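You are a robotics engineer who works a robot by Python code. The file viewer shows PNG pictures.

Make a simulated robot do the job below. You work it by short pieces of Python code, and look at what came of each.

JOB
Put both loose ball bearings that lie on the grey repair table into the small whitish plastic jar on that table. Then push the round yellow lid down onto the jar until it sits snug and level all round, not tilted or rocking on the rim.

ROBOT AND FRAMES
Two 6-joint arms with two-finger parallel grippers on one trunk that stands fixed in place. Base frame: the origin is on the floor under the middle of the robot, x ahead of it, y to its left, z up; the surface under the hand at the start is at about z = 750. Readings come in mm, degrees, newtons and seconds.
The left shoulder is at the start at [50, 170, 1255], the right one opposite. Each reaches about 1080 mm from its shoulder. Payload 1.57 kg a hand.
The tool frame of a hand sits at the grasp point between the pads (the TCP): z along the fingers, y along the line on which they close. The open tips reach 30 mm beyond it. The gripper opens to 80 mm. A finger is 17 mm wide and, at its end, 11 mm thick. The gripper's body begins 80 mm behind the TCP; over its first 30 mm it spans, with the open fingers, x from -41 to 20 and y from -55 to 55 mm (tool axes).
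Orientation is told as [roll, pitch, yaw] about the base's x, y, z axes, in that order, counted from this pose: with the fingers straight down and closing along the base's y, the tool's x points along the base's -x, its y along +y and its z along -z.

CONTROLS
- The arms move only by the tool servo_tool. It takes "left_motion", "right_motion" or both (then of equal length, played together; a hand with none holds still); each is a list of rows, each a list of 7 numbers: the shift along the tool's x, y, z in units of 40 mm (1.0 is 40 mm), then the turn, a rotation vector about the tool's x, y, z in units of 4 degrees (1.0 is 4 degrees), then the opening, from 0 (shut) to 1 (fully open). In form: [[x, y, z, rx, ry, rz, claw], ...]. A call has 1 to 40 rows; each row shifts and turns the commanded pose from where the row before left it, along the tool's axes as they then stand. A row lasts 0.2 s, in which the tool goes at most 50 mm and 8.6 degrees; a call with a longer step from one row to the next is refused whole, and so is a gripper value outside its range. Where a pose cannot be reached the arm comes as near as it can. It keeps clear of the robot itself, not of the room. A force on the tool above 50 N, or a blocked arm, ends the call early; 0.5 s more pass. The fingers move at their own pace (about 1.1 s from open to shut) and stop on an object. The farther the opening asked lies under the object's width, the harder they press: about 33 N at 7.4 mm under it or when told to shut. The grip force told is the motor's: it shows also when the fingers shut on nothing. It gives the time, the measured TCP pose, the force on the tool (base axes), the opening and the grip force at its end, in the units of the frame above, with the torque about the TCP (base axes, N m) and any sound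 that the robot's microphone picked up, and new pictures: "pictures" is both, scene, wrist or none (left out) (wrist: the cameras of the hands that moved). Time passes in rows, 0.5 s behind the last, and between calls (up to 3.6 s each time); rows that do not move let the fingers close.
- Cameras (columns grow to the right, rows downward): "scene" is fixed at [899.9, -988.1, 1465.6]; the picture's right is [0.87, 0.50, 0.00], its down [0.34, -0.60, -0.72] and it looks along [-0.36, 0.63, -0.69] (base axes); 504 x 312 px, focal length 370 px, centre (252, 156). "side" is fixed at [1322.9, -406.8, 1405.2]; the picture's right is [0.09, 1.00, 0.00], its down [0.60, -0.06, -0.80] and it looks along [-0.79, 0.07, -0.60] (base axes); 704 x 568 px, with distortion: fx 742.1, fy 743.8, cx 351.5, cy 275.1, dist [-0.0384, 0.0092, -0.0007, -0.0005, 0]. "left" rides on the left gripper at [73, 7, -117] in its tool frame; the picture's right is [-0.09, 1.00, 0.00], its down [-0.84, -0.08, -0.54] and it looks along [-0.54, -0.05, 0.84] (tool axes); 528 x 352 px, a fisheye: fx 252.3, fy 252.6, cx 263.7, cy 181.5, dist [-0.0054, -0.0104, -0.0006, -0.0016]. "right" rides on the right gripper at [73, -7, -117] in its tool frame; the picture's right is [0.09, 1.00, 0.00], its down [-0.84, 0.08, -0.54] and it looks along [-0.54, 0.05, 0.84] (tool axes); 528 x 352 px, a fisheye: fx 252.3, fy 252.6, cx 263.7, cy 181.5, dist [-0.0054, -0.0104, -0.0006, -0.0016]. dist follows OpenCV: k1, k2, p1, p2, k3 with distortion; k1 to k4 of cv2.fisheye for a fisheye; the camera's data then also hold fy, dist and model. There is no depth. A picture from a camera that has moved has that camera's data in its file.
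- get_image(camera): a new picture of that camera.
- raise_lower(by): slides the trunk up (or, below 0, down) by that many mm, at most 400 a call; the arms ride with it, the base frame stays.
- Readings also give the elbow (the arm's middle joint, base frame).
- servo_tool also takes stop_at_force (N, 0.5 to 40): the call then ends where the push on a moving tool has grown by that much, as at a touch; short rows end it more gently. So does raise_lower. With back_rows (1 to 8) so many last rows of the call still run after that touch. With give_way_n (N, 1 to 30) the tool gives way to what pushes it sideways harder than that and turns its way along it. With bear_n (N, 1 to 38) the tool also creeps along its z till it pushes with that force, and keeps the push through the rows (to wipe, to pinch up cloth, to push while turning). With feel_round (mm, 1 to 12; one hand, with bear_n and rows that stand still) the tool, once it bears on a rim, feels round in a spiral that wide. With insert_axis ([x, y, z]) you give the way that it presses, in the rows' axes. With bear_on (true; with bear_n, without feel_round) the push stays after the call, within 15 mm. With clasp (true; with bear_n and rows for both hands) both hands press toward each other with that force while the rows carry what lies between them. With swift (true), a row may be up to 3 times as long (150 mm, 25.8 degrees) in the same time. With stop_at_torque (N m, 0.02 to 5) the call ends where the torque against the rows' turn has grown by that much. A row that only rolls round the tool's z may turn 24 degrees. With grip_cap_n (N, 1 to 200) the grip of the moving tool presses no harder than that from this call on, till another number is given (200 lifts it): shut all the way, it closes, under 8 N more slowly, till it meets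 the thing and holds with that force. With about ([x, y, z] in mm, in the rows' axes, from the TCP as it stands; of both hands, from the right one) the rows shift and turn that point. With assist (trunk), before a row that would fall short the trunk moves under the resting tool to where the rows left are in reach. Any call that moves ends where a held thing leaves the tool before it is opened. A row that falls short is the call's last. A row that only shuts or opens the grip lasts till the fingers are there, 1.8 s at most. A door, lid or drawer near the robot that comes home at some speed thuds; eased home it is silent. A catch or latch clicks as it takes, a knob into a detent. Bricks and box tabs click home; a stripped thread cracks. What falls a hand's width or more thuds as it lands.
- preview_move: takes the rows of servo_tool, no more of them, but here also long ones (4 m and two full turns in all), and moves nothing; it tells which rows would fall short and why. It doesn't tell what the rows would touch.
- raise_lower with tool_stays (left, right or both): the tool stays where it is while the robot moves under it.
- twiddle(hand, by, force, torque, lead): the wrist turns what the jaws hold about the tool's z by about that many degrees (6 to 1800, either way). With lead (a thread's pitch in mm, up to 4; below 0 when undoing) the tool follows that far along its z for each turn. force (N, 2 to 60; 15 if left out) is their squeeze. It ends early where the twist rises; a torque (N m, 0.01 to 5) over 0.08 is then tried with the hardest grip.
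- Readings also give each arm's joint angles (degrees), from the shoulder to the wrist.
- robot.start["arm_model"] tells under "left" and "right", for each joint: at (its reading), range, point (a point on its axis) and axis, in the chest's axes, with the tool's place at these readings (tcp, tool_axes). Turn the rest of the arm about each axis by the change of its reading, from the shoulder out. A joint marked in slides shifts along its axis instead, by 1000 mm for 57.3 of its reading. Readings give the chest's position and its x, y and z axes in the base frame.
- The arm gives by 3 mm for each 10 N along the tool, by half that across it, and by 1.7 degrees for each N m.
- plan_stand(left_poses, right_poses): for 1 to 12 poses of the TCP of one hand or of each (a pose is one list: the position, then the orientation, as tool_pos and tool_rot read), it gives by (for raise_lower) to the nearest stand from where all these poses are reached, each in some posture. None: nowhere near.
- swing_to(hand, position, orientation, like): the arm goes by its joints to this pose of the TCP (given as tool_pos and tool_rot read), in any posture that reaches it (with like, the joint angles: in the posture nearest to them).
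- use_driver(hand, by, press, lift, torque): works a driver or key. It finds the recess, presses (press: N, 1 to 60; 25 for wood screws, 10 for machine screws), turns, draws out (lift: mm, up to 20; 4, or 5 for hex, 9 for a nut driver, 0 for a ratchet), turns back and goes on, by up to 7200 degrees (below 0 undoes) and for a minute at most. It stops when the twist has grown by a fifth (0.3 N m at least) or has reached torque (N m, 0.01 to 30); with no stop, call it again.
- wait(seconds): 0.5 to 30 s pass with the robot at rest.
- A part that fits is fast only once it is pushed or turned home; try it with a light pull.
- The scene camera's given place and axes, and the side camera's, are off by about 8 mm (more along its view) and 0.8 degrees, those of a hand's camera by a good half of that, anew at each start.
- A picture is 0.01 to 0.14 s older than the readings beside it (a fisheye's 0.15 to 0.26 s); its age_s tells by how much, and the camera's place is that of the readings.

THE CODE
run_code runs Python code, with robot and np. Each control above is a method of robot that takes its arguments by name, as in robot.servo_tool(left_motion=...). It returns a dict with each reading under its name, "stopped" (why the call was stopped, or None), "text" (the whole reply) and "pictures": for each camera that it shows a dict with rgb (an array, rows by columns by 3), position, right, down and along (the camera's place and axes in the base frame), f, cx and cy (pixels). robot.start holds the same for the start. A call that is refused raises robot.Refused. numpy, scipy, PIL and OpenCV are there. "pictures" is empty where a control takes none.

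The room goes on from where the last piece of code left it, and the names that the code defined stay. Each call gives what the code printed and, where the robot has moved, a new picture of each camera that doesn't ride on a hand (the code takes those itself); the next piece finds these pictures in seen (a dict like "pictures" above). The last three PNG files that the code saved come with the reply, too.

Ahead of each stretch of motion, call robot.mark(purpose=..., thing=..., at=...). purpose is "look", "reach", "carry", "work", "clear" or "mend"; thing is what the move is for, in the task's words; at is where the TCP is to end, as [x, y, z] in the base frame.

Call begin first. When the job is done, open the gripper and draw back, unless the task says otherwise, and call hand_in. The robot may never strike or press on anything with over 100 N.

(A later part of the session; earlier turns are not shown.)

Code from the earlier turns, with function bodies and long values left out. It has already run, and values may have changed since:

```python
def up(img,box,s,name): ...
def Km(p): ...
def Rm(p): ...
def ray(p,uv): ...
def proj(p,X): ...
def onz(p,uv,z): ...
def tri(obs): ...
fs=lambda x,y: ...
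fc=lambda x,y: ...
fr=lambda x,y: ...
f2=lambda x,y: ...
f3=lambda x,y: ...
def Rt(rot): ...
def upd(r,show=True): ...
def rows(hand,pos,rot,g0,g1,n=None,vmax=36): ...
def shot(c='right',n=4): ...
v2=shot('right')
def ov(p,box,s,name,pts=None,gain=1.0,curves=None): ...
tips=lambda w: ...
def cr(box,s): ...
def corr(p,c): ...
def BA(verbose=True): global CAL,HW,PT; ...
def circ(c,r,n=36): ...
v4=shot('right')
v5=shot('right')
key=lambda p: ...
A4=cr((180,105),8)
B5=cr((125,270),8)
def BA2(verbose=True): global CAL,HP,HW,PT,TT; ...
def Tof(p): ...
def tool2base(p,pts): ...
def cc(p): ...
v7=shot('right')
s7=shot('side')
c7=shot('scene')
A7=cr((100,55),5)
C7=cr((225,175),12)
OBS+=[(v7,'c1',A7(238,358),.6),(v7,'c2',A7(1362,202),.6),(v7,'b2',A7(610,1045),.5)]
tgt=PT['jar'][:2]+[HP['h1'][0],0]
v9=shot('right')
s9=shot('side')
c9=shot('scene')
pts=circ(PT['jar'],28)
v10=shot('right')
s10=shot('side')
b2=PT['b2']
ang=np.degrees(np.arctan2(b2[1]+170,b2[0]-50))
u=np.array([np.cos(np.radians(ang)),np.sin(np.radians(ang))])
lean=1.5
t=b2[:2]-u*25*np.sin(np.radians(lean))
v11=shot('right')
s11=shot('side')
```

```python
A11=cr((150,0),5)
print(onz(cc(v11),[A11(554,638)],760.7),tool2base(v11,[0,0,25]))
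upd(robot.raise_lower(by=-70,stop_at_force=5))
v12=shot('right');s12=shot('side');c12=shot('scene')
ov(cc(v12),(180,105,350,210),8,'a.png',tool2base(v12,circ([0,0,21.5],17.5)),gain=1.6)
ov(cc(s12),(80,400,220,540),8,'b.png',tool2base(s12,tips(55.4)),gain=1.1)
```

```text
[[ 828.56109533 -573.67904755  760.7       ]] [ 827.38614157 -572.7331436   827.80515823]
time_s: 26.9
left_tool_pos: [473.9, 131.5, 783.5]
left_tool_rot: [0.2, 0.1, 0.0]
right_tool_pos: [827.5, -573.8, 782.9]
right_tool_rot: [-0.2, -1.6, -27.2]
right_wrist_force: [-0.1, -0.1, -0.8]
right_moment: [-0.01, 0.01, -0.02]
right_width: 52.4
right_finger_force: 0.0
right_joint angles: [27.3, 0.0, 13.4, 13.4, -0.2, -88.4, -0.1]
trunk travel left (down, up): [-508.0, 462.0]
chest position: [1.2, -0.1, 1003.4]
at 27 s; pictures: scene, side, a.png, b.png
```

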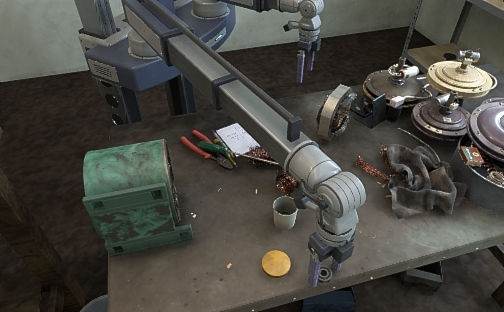

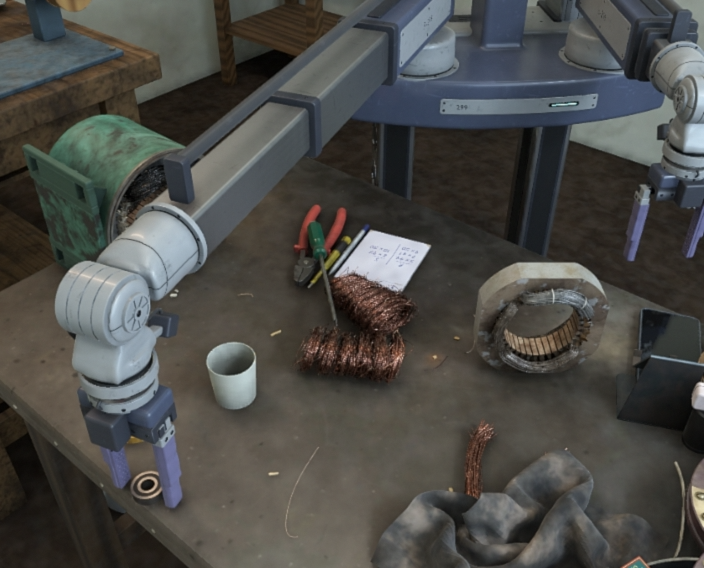

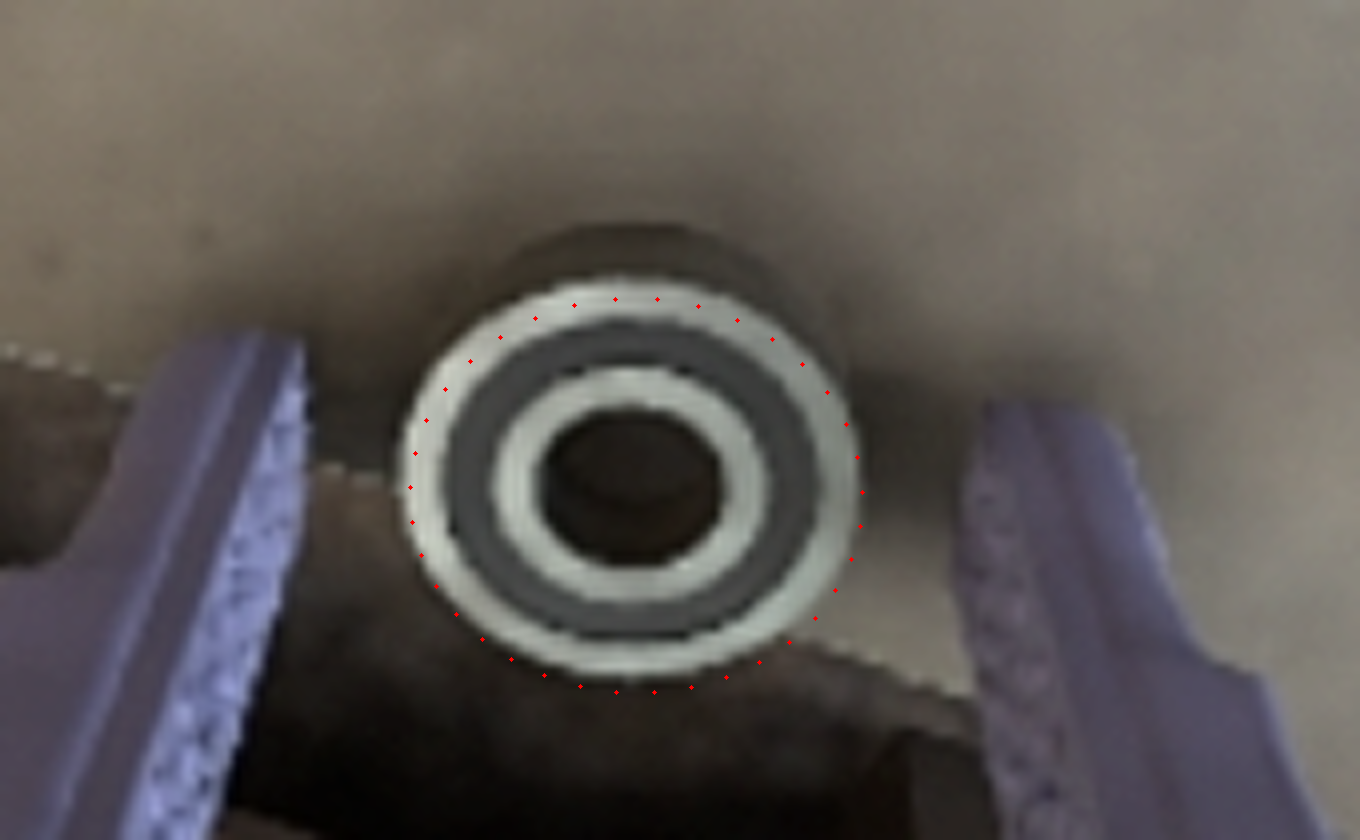

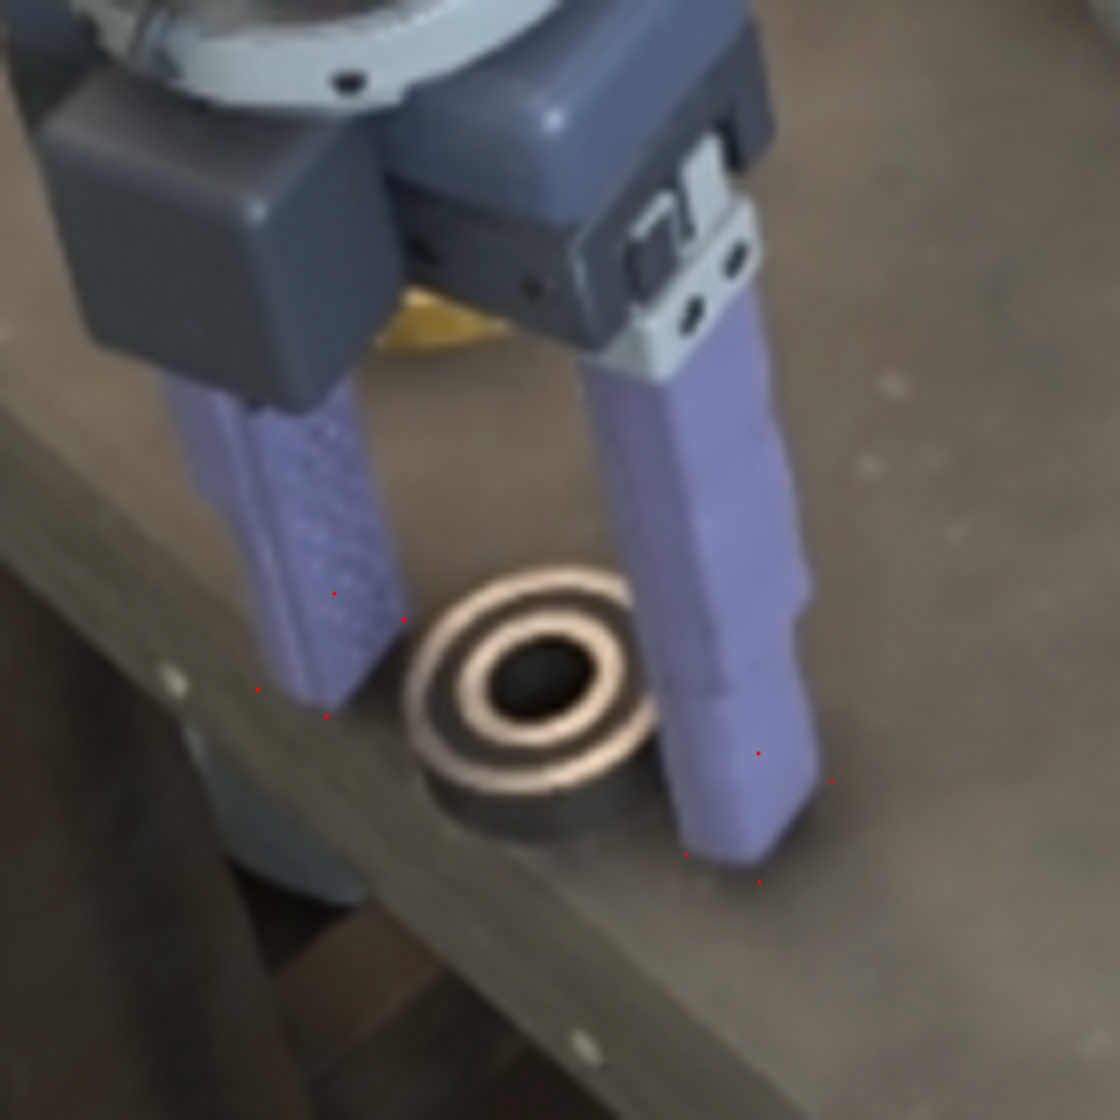

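```python
r=upd(robot.servo_tool(right_motion=[[0,0,0,0,0,0,0]],grip_cap_n=15),False);print(r['right_width'],r['right_finger_force'])
assert 28<r['right_width']<40
tgt=PT['jar'][:2]+1.5*u
robot.mark(purpose='carry',thing='second ball bearing, into the jar',at=[*tgt,841])
r=upd(robot.raise_lower(by=72));assert r['stopped'] is None and r['right_width']>28
upd(robot.servo_tool(right_motion=rows('right',tgt,[0,0,-27],0,0,n=8)))
v13=shot('right');s13=shot('side');c13=shot('scene')
ov(cc(v13),(180,85,350,220),8,'a.png',pts,gain=2)
ov(cc(s13),(160,290,300,420),8,'b.png',tool2base(s13,[[2,0,21]]),gain=1.1)
ov(cc(c13),(245,175,330,245),12,'c.png',tool2base(c13,[[2,0,21]]),gain=1.3)
```

```text
33.9 12.9
time_s: 30.6
left_tool_pos: [474.0, 131.2, 855.4]
left_tool_rot: [0.2, 0.1, 0.0]
right_tool_pos: [827.5, -572.7, 853.8]
right_tool_rot: [-0.1, -1.3, -27.3]
right_wrist_force: [-0.8, -0.2, 0.3]
right_moment: [0.03, 0.01, 0.06]
right_width: 22.1
right_finger_force: 0.0
right_joint angles: [27.4, 0.0, 13.5, 13.5, -0.1, -88.7, -0.2]
trunk travel left (down, up): [-581.0, 389.0]
chest position: [0.5, -0.1, 1075.5]
stopped: the held thing left the tool; the commanded pose is now the measured one
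Traceback (most recent call last):
  File "code19", line 6, in <module>
    r=upd(robot.raise_lower(by=72));assert r['stopped'] is None and r['right_width']>28
                                           ^^^^^^^^^^^^^^^^^^^^^^^^^^^^^^^^^^^^^^^^^^^^
AssertionError
at 31 s; pictures: scene, side
```

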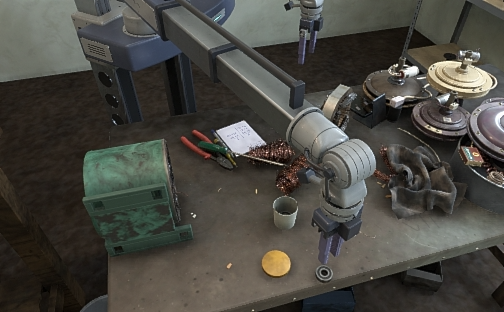

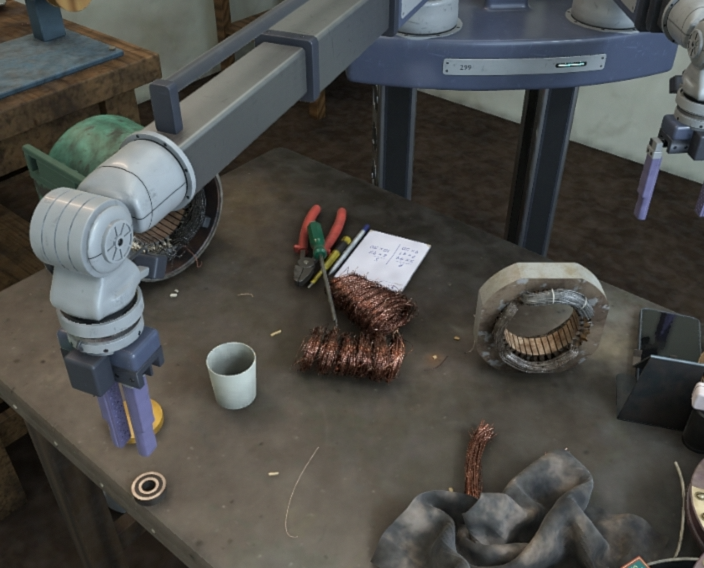

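```python
robot.mark(purpose='mend',thing='second ball bearing, grip anew',at=[826,-572,780.5])
upd(robot.servo_tool(right_motion=[[0,0,0,0,0,0,0.65]]))
v13=shot('right');s13=shot('side');c13=shot('scene')
ov(cc(v13),(150,0,400,200),5,'a.png',np.r_[circ(PT['b2'],17.5),circ(PT['lid'],31)],gain=2)
ov(cc(s13),(80,380,220,520),8,'b.png',np.r_[tool2base(s13,tips(55.4)),circ(PT['b2'],17.5)],gain=1.1)
ov(cc(c13),(290,230,360,295),12,'c.png',circ(PT['b2'],17.5),gain=1.3)
```

```text
time_s: 32.5
left_tool_pos: [473.9, 131.1, 855.8]
left_tool_rot: [0.2, 0.1, 0.0]
right_tool_pos: [827.0, -572.6, 854.1]
right_tool_rot: [-0.1, -1.2, -27.2]
right_wrist_force: [0.2, -0.5, 0.1]
right_mean force: [0.05, -0.03, 0.14]
right_moment: [0.0, 0.01, -0.01]
right_width: 52.0
right_finger_force: 0.1
right_joint angles: [27.4, 0.0, 13.5, 13.5, -0.1, -88.8, -0.2]
right joints allow a turn about the tool's z of: [170.0, -170.0]
trunk travel left (down, up): [-581.0, 389.0]
chest position: [0.5, -0.1, 1075.9]
at 33 s; pictures: scene, side, a.png, b.png, c.png
```

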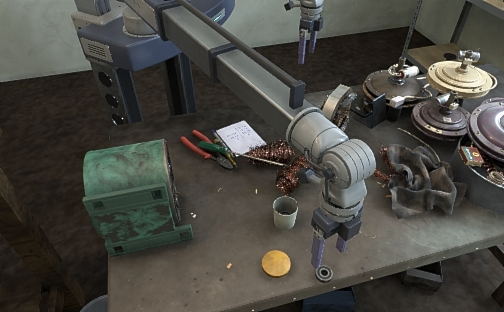

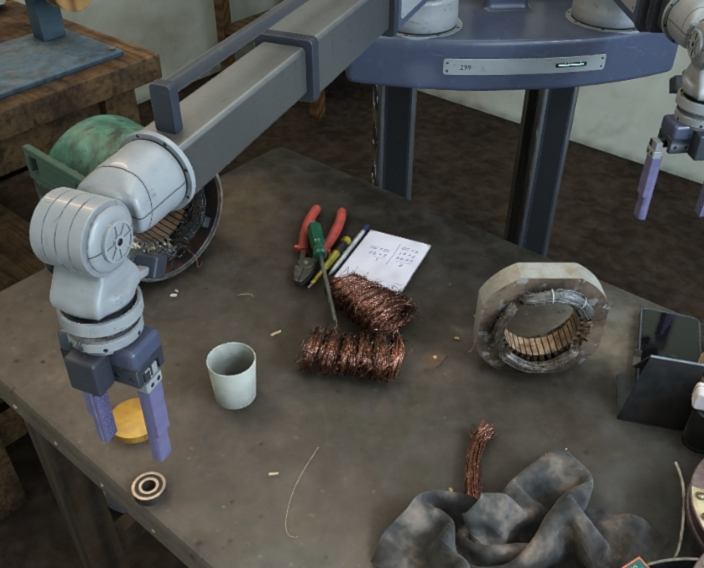

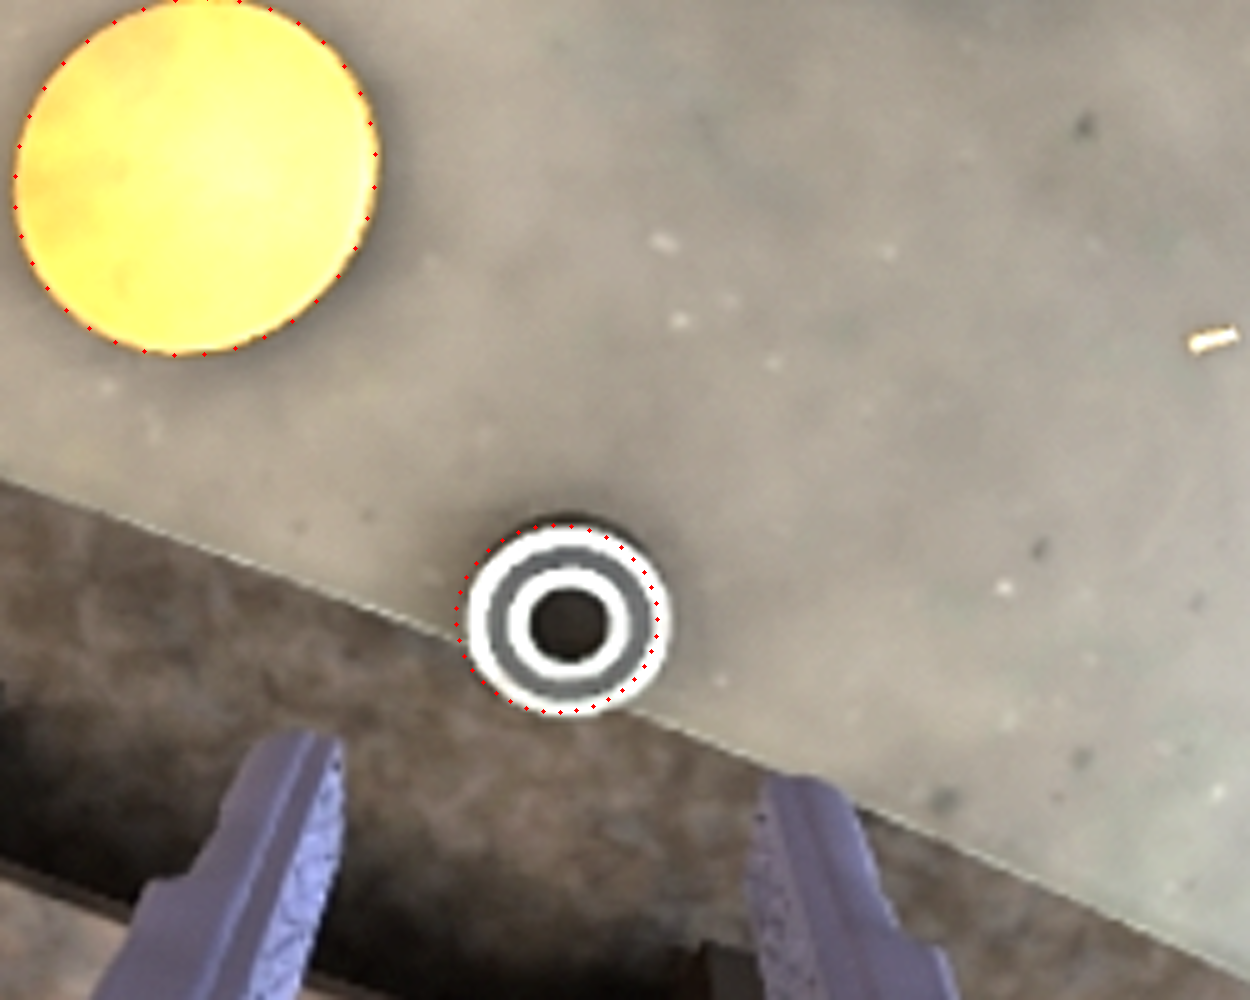

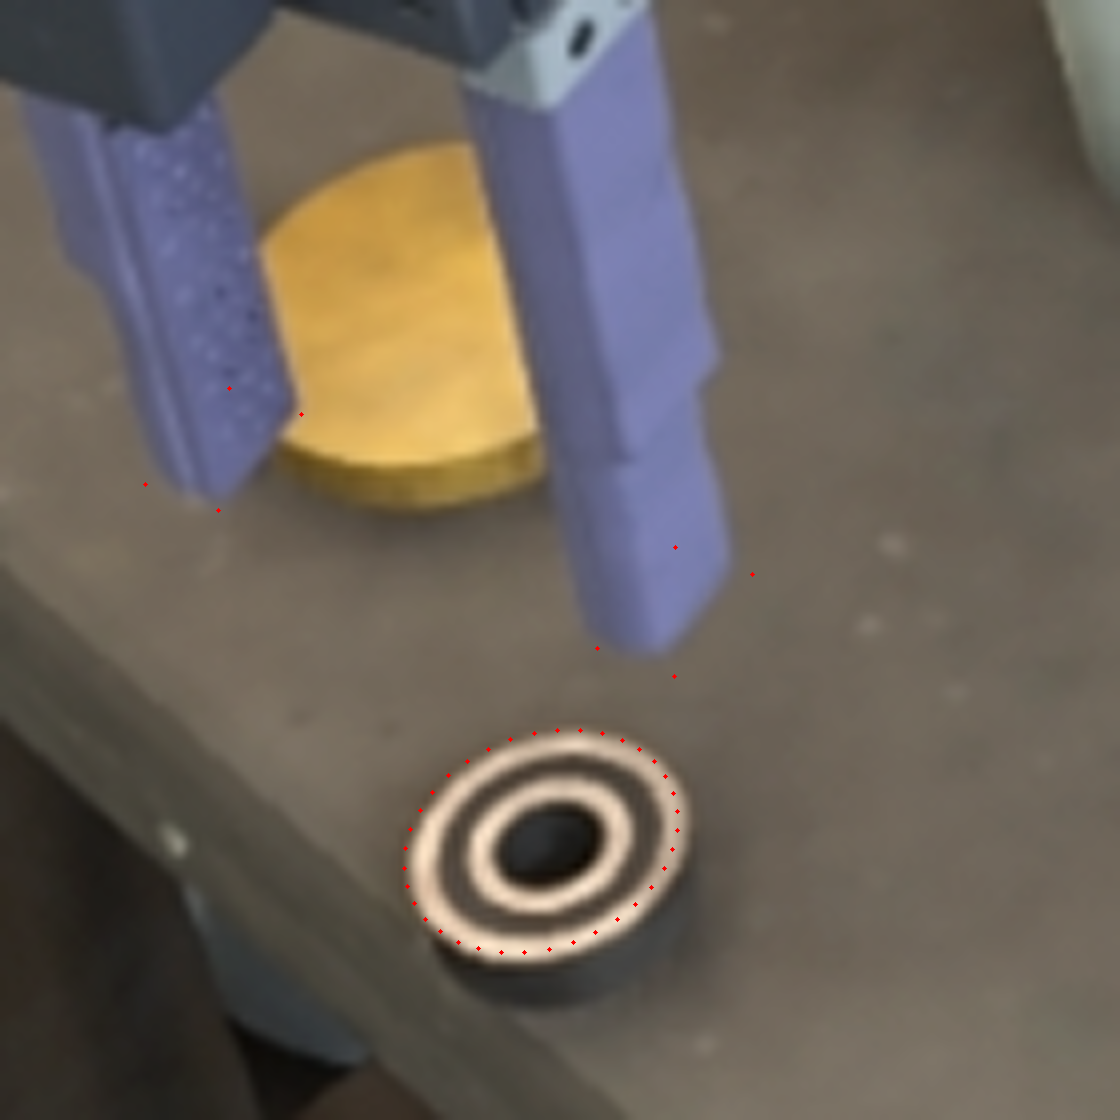

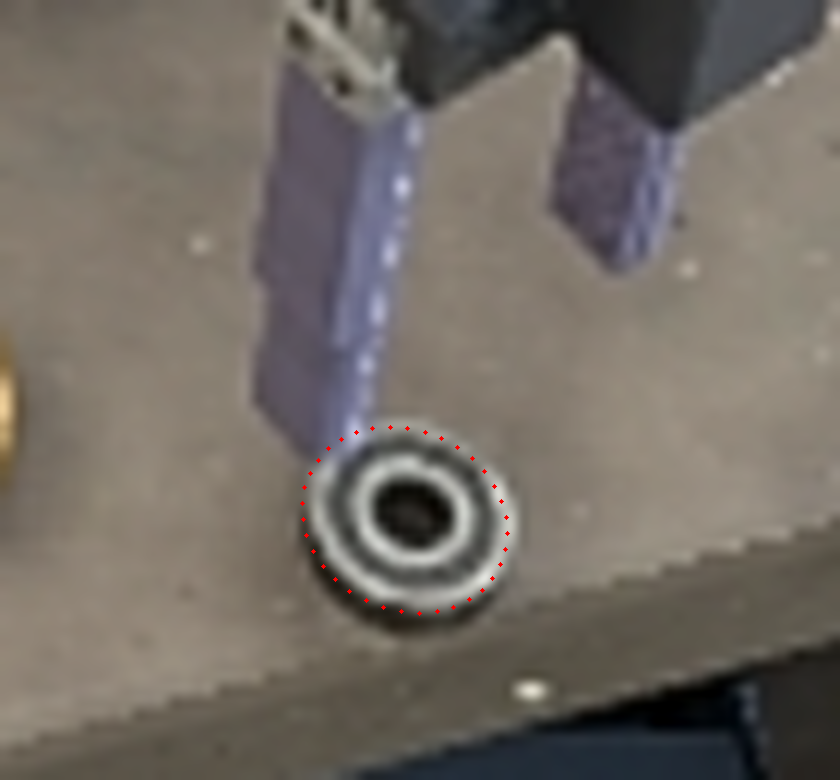

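```python
b2n=onz(cc(v13),[A11(569,624)],760.7)[0];print(b2n,onz(cc(s13),[cr((80,380),8)(550,845)],760.7),tool2base(v13,[0,0,25]))
upd(robot.raise_lower(by=-55),False)
upd(robot.raise_lower(by=-20.5,stop_at_force=3))
v14=shot('right');s14=shot('side');c14=shot('scene')
ov(cc(v14),(180,105,350,210),8,'a.png',tool2base(v14,circ([0,0,19.5],17.5)),gain=1.6)
ov(cc(s14),(80,400,220,540),8,'b.png',tool2base(s14,tips(55.4)),gain=1.1)
```

```text
[ 827.20649388 -570.51019085  760.7       ] [[ 826.95757815 -571.05043773  760.7       ]] [ 827.16662759 -572.95444519  829.51019204]
time_s: 36.0
left_tool_pos: [475.4, 130.2, 779.9]
left_tool_rot: [0.2, 0.0, 0.0]
right_tool_pos: [828.5, -572.5, 779.7]
right_tool_rot: [0.0, -1.2, -27.3]
right_wrist_force: [0.4, 0.3, 3.4]
right_moment: [0.06, -0.03, -0.01]
right_width: 51.8
right_finger_force: 0.1
right_joint angles: [27.4, 0.0, 13.5, 13.5, 0.0, -88.7, -0.1]
trunk travel left (down, up): [-507.0, 463.0]
chest position: [0.1, -0.2, 999.8]
stopped: the force on the tool changed by as much as was asked; the commanded pose is now the measured one
at 36 s; pictures: scene, side, a.png, b.png
```

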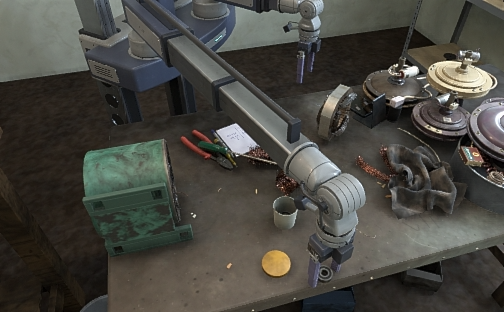

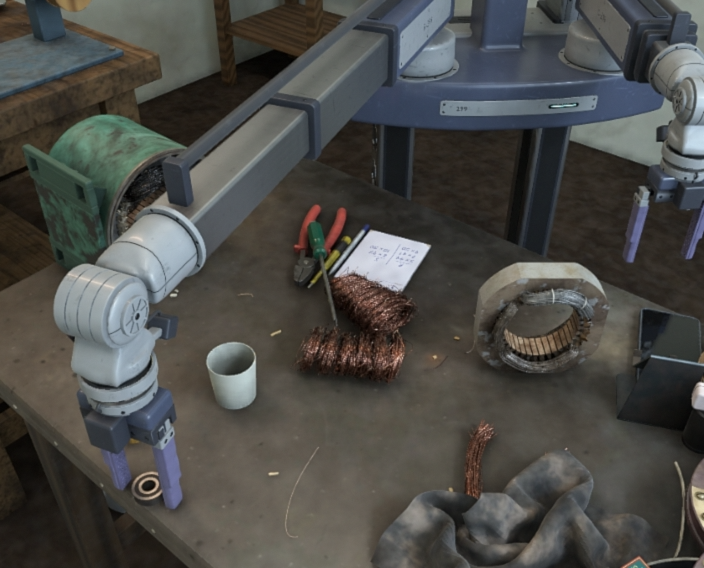

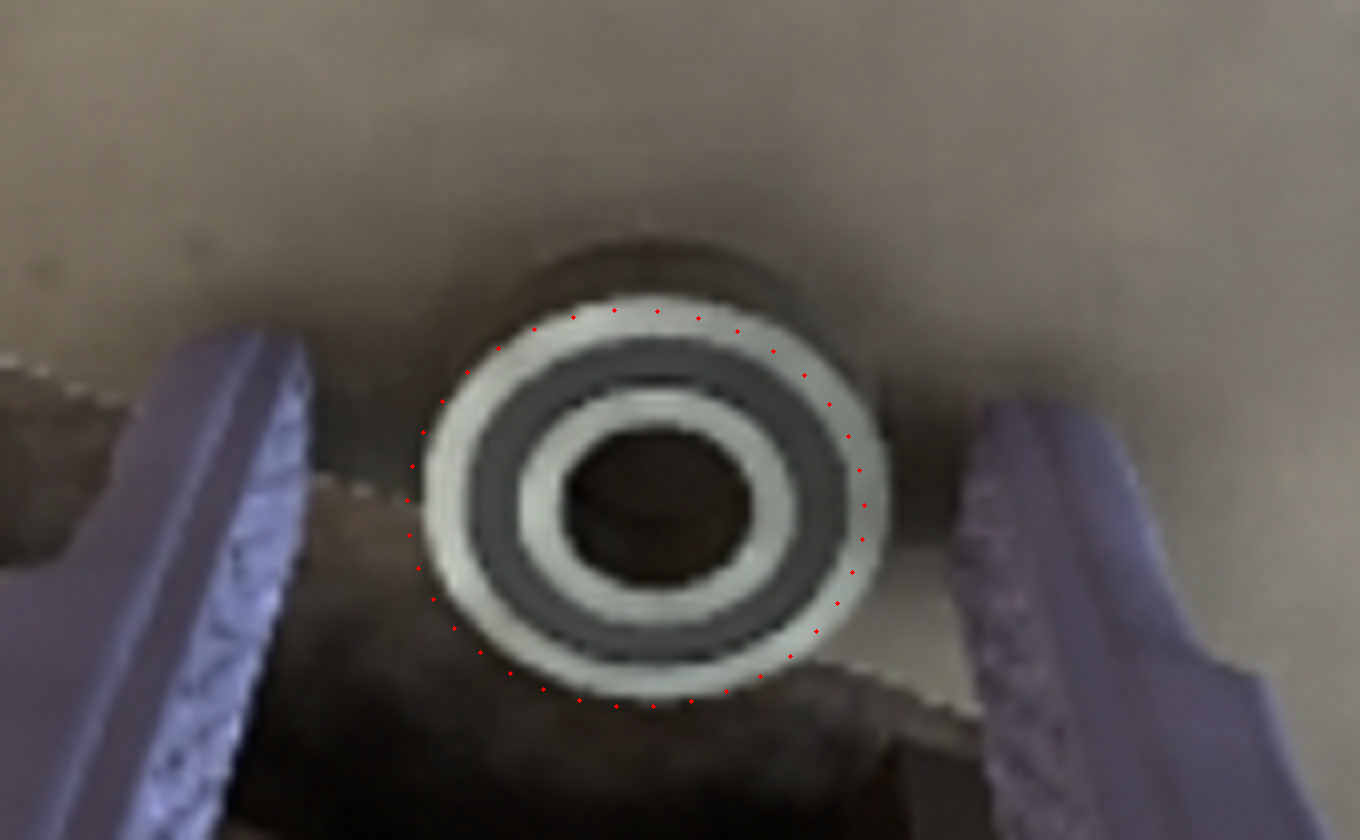

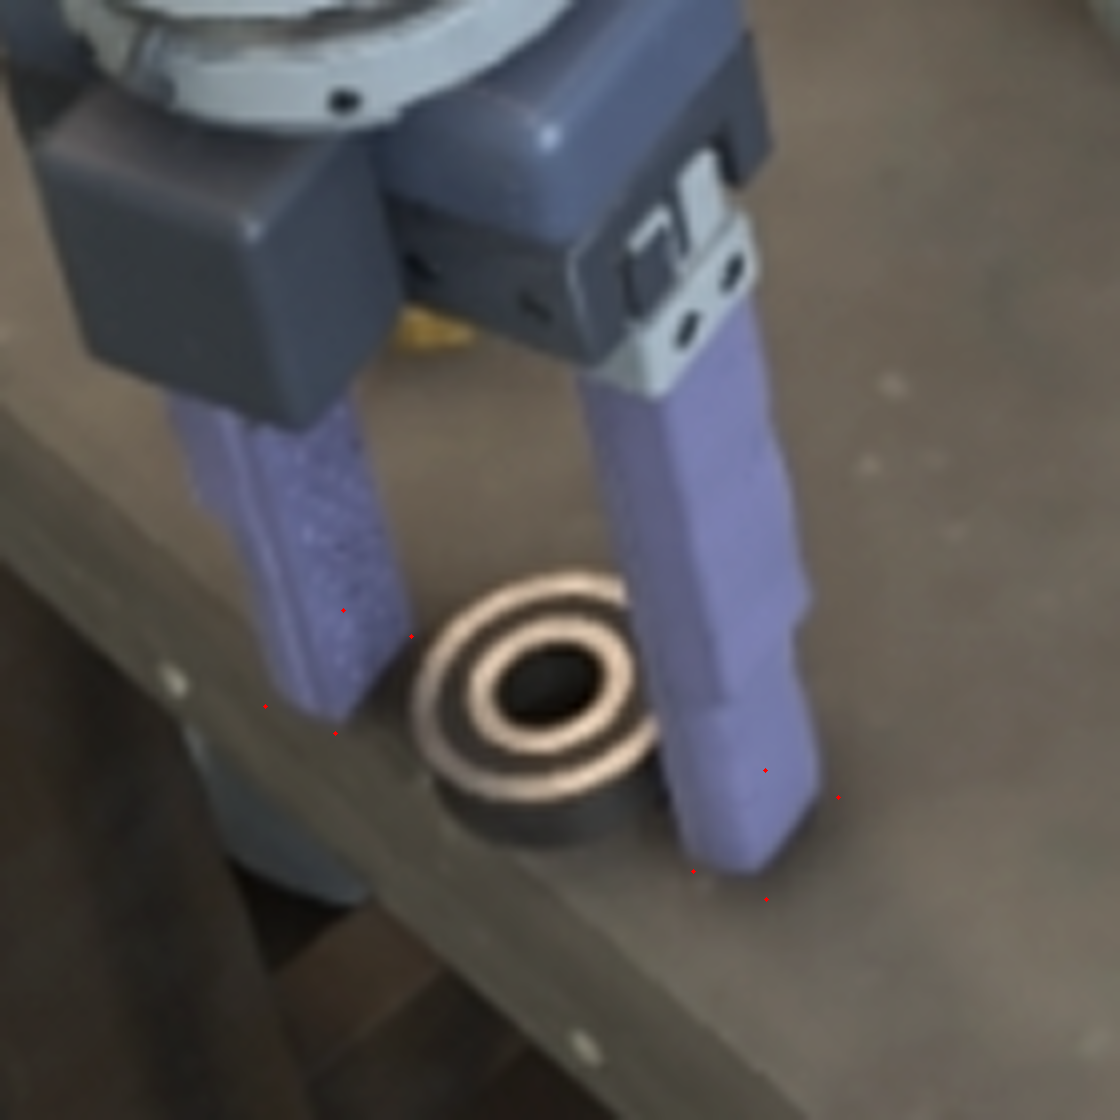

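```python
upd(robot.raise_lower(by=1),False)
r=upd(robot.servo_tool(right_motion=[[0,0,0,0,0,0,0]],grip_cap_n=30))
v15=shot('right')
assert 28<r['right_width']<40
robot.mark(purpose='carry',thing='second ball bearing, into the jar',at=[*tgt,841])
r=upd(robot.raise_lower(by=10,stop_at_force=10))
v16=shot('right');s16=shot('side')
ov(cc(v15),(180,105,350,210),8,'a.png',tool2base(v15,circ([0,0,19.5],17.5)),gain=1.6)
ov(cc(v16),(180,105,350,210),8,'b.png',tool2base(v16,circ([0,0,19.5],17.5)),gain=1.6)
ov(cc(s16),(80,400,220,540),8,'c.png',gain=1.1)
```

```text
time_s: 38.0
left_tool_pos: [475.3, 130.1, 781.9]
left_tool_rot: [0.2, 0.1, 0.0]
right_tool_pos: [827.8, -573.3, 780.8]
right_tool_rot: [-0.2, -1.0, -27.3]
right_wrist_force: [-0.4, 0.8, -0.1]
right_mean force: [0.17, 0.13, -0.16]
right_moment: [0.04, -0.05, 0.01]
right_width: 33.8
right_finger_force: 33.3
right_joint angles: [27.4, 0.0, 13.5, 13.5, -0.1, -88.9, -0.1]
right joints allow a turn about the tool's z of: [170.0, -170.0]
trunk travel left (down, up): [-508.0, 462.0]
chest position: [1.1, -0.4, 1001.2]
time_s: 39.5
left_tool_pos: [474.6, 129.5, 791.4]
left_tool_rot: [0.2, 0.1, 0.0]
right_tool_pos: [827.8, -573.6, 792.3]
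right_tool_rot: [-0.2, -1.0, -27.3]
right_wrist_force: [0.4, 0.0, 0.3]
right_moment: [0.0, 0.03, -0.03]
right_width: 33.8
right_finger_force: 32.7
right_joint angles: [27.4, 0.0, 13.5, 13.5, -0.1, -88.9, -0.1]
trunk travel left (down, up): [-518.0, 452.0]
chest position: [0.7, -1.1, 1010.8]
at 39 s; pictures: scene, side, a.png, b.png, c.png
```

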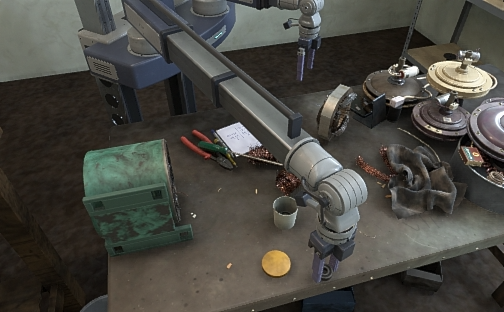

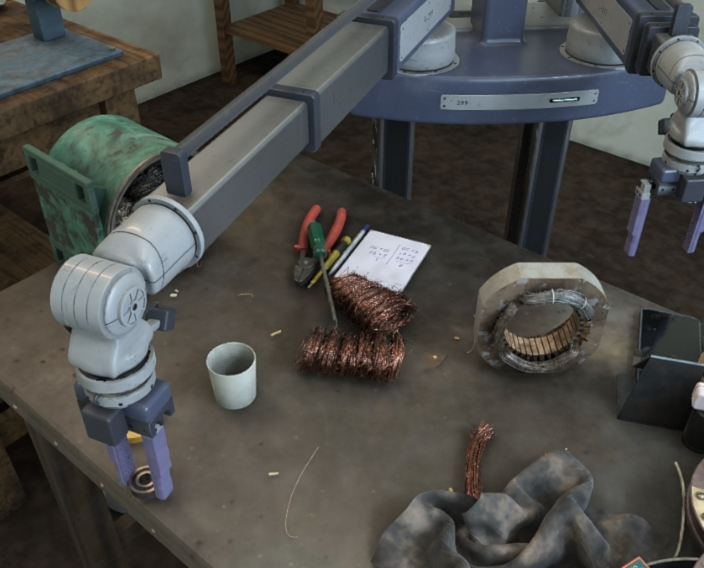

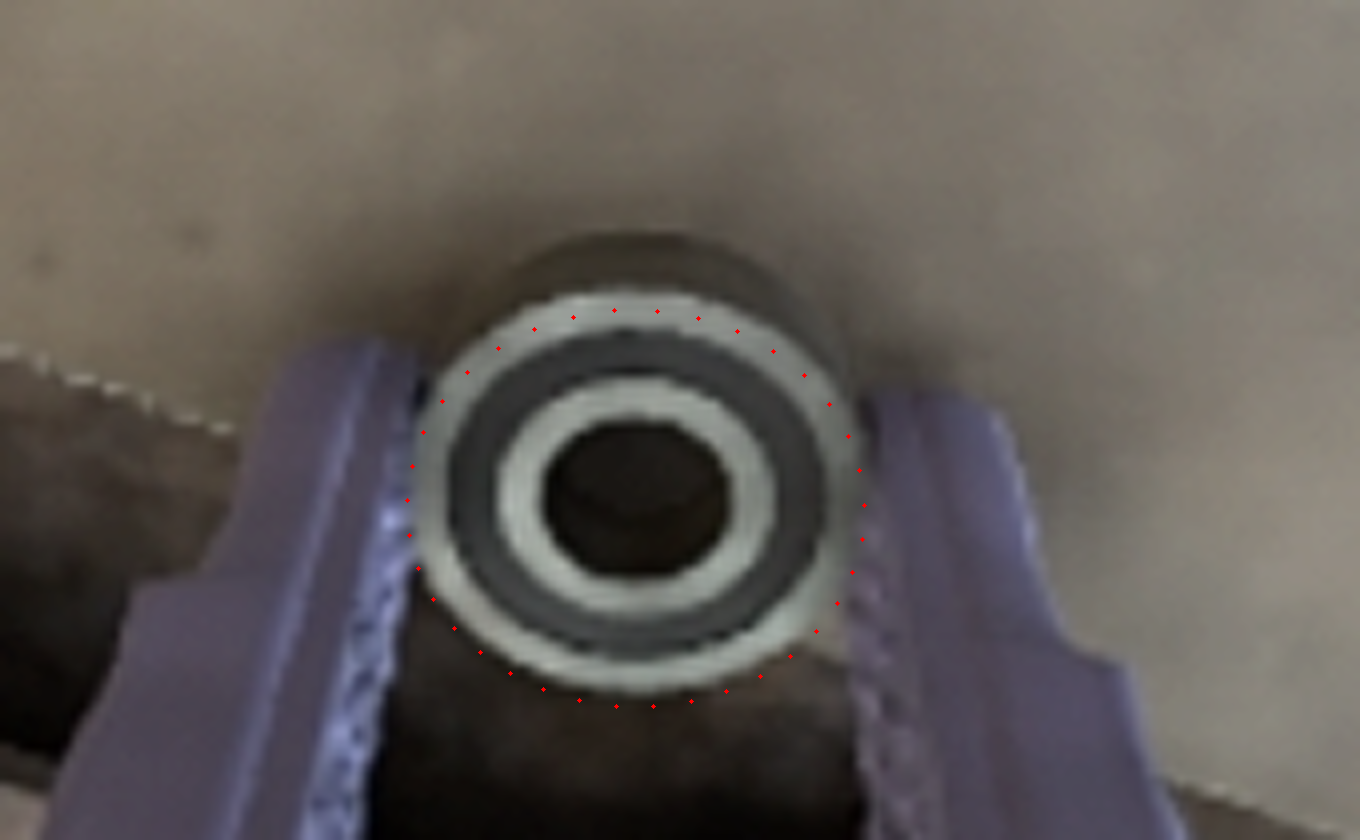

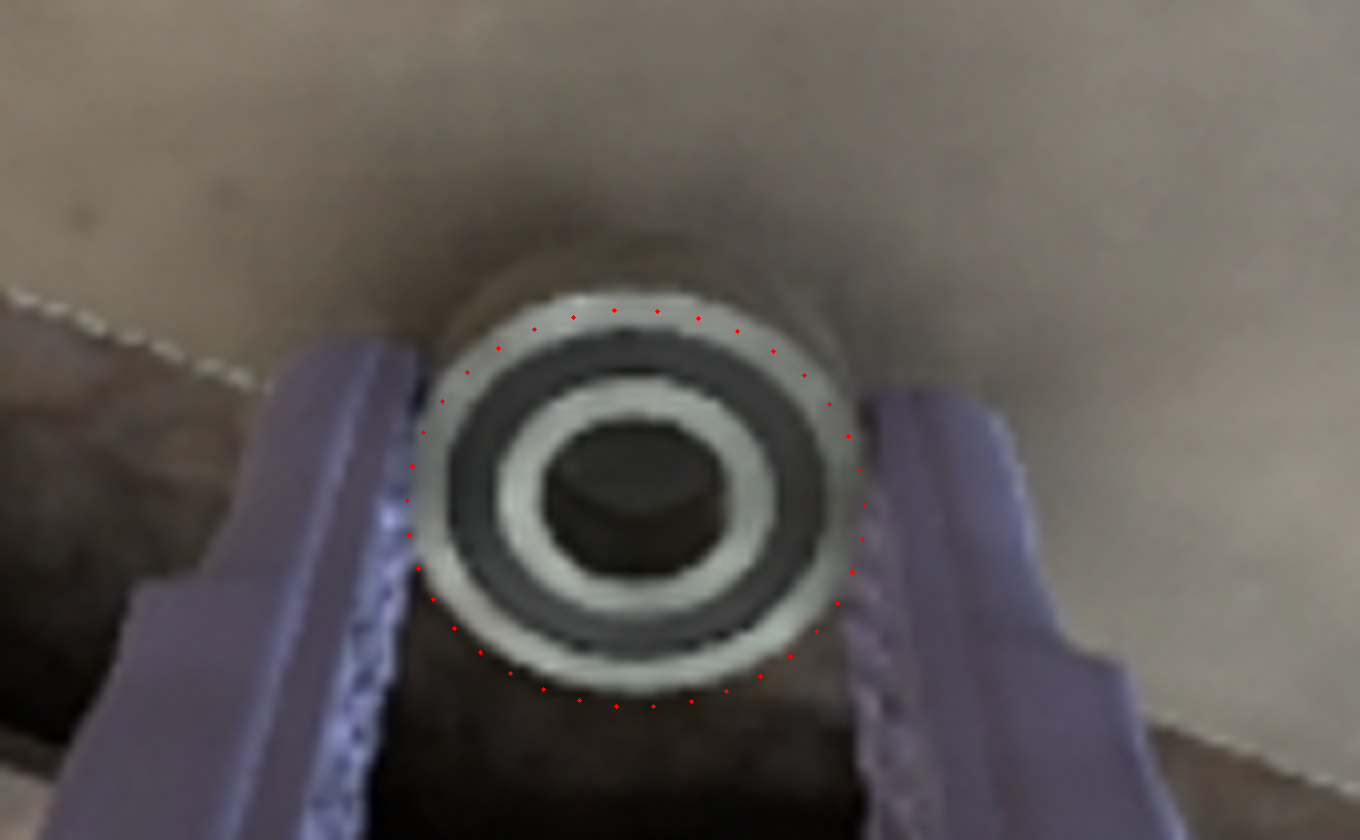

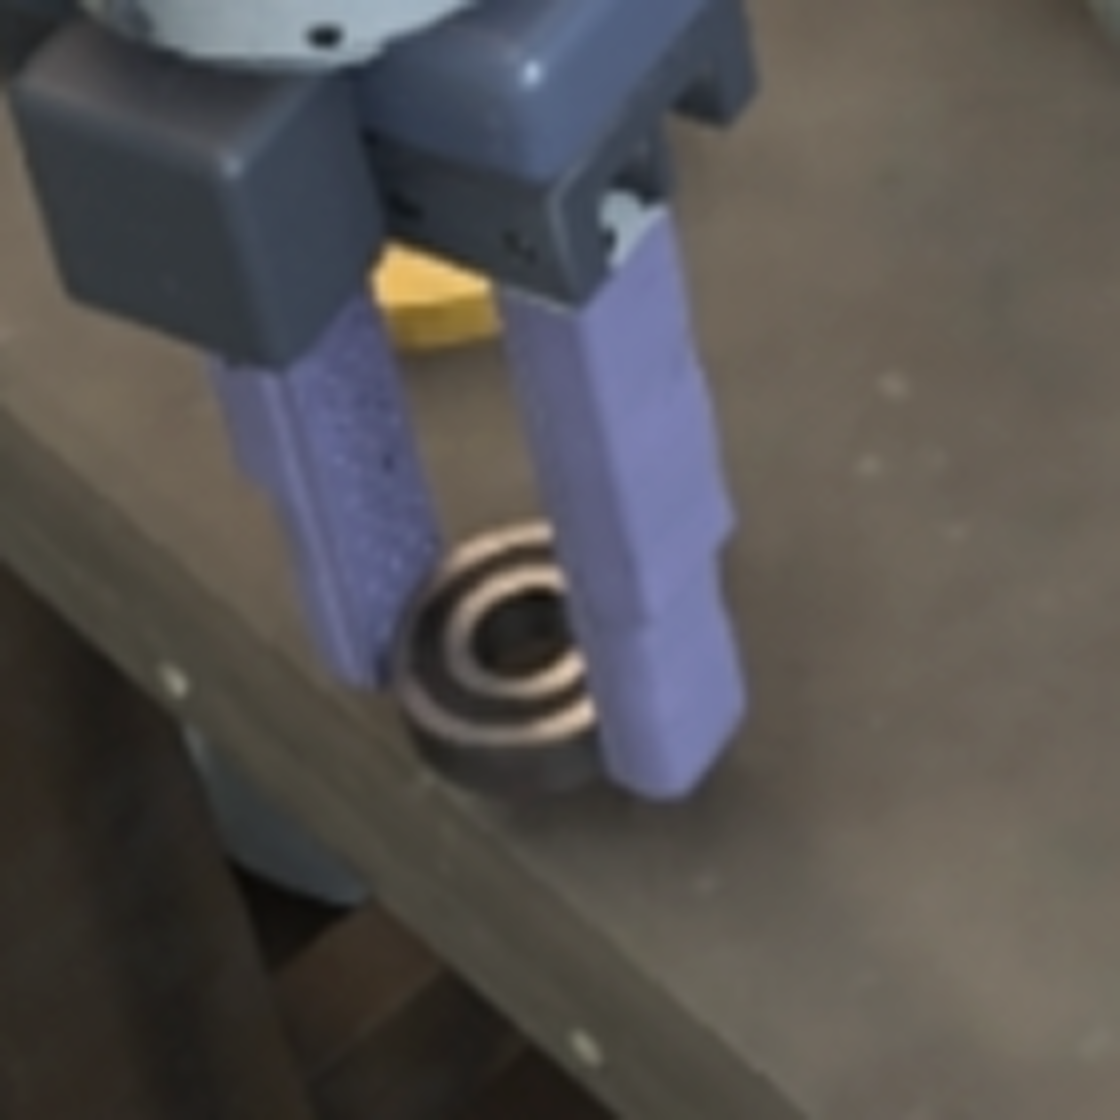

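```python
r=upd(robot.servo_tool(right_motion=rows('right',[772,-534],[0,0,-27],0,0,n=5)),False);assert r['stopped'] is None and r['right_width']>28
r=upd(robot.raise_lower(by=58,stop_at_force=15),False);assert r['stopped'] is None and r['right_width']>28
upd(robot.servo_tool(right_motion=rows('right',tgt,[0,0,-27],0,0,n=6)))
v17=shot('right');s17=shot('side');c17=shot('scene')
ov(cc(v17),(180,85,350,220),8,'a.png',pts,gain=2)
ov(cc(s17),(160,290,300,420),8,'b.png',tool2base(s17,[[2,0,20]]),gain=1.1)
ov(cc(c17),(245,175,330,245),12,'c.png',tool2base(c17,[[2,0,20]]),gain=1.3)
```

```text
time_s: 47.2
left_tool_pos: [475.0, 130.7, 850.6]
left_tool_rot: [0.2, 0.0, 0.0]
right_tool_pos: [694.6, -488.4, 849.5]
right_tool_rot: [0.2, 0.1, -27.2]
right_wrist_force: [-0.4, 0.2, -0.6]
right_moment: [0.01, -0.01, 0.01]
right_width: 33.5
right_finger_force: 33.2
right_joint angles: [26.2, 0.0, 9.1, 9.1, 0.2, -90.1, 1.0]
right joints allow a turn about the tool's z of: [170.0, -170.0]
trunk travel left (down, up): [-576.0, 394.0]
chest position: [1.0, 0.4, 1070.7]
at 47 s; pictures: scene, side, a.png, b.png, c.png
```

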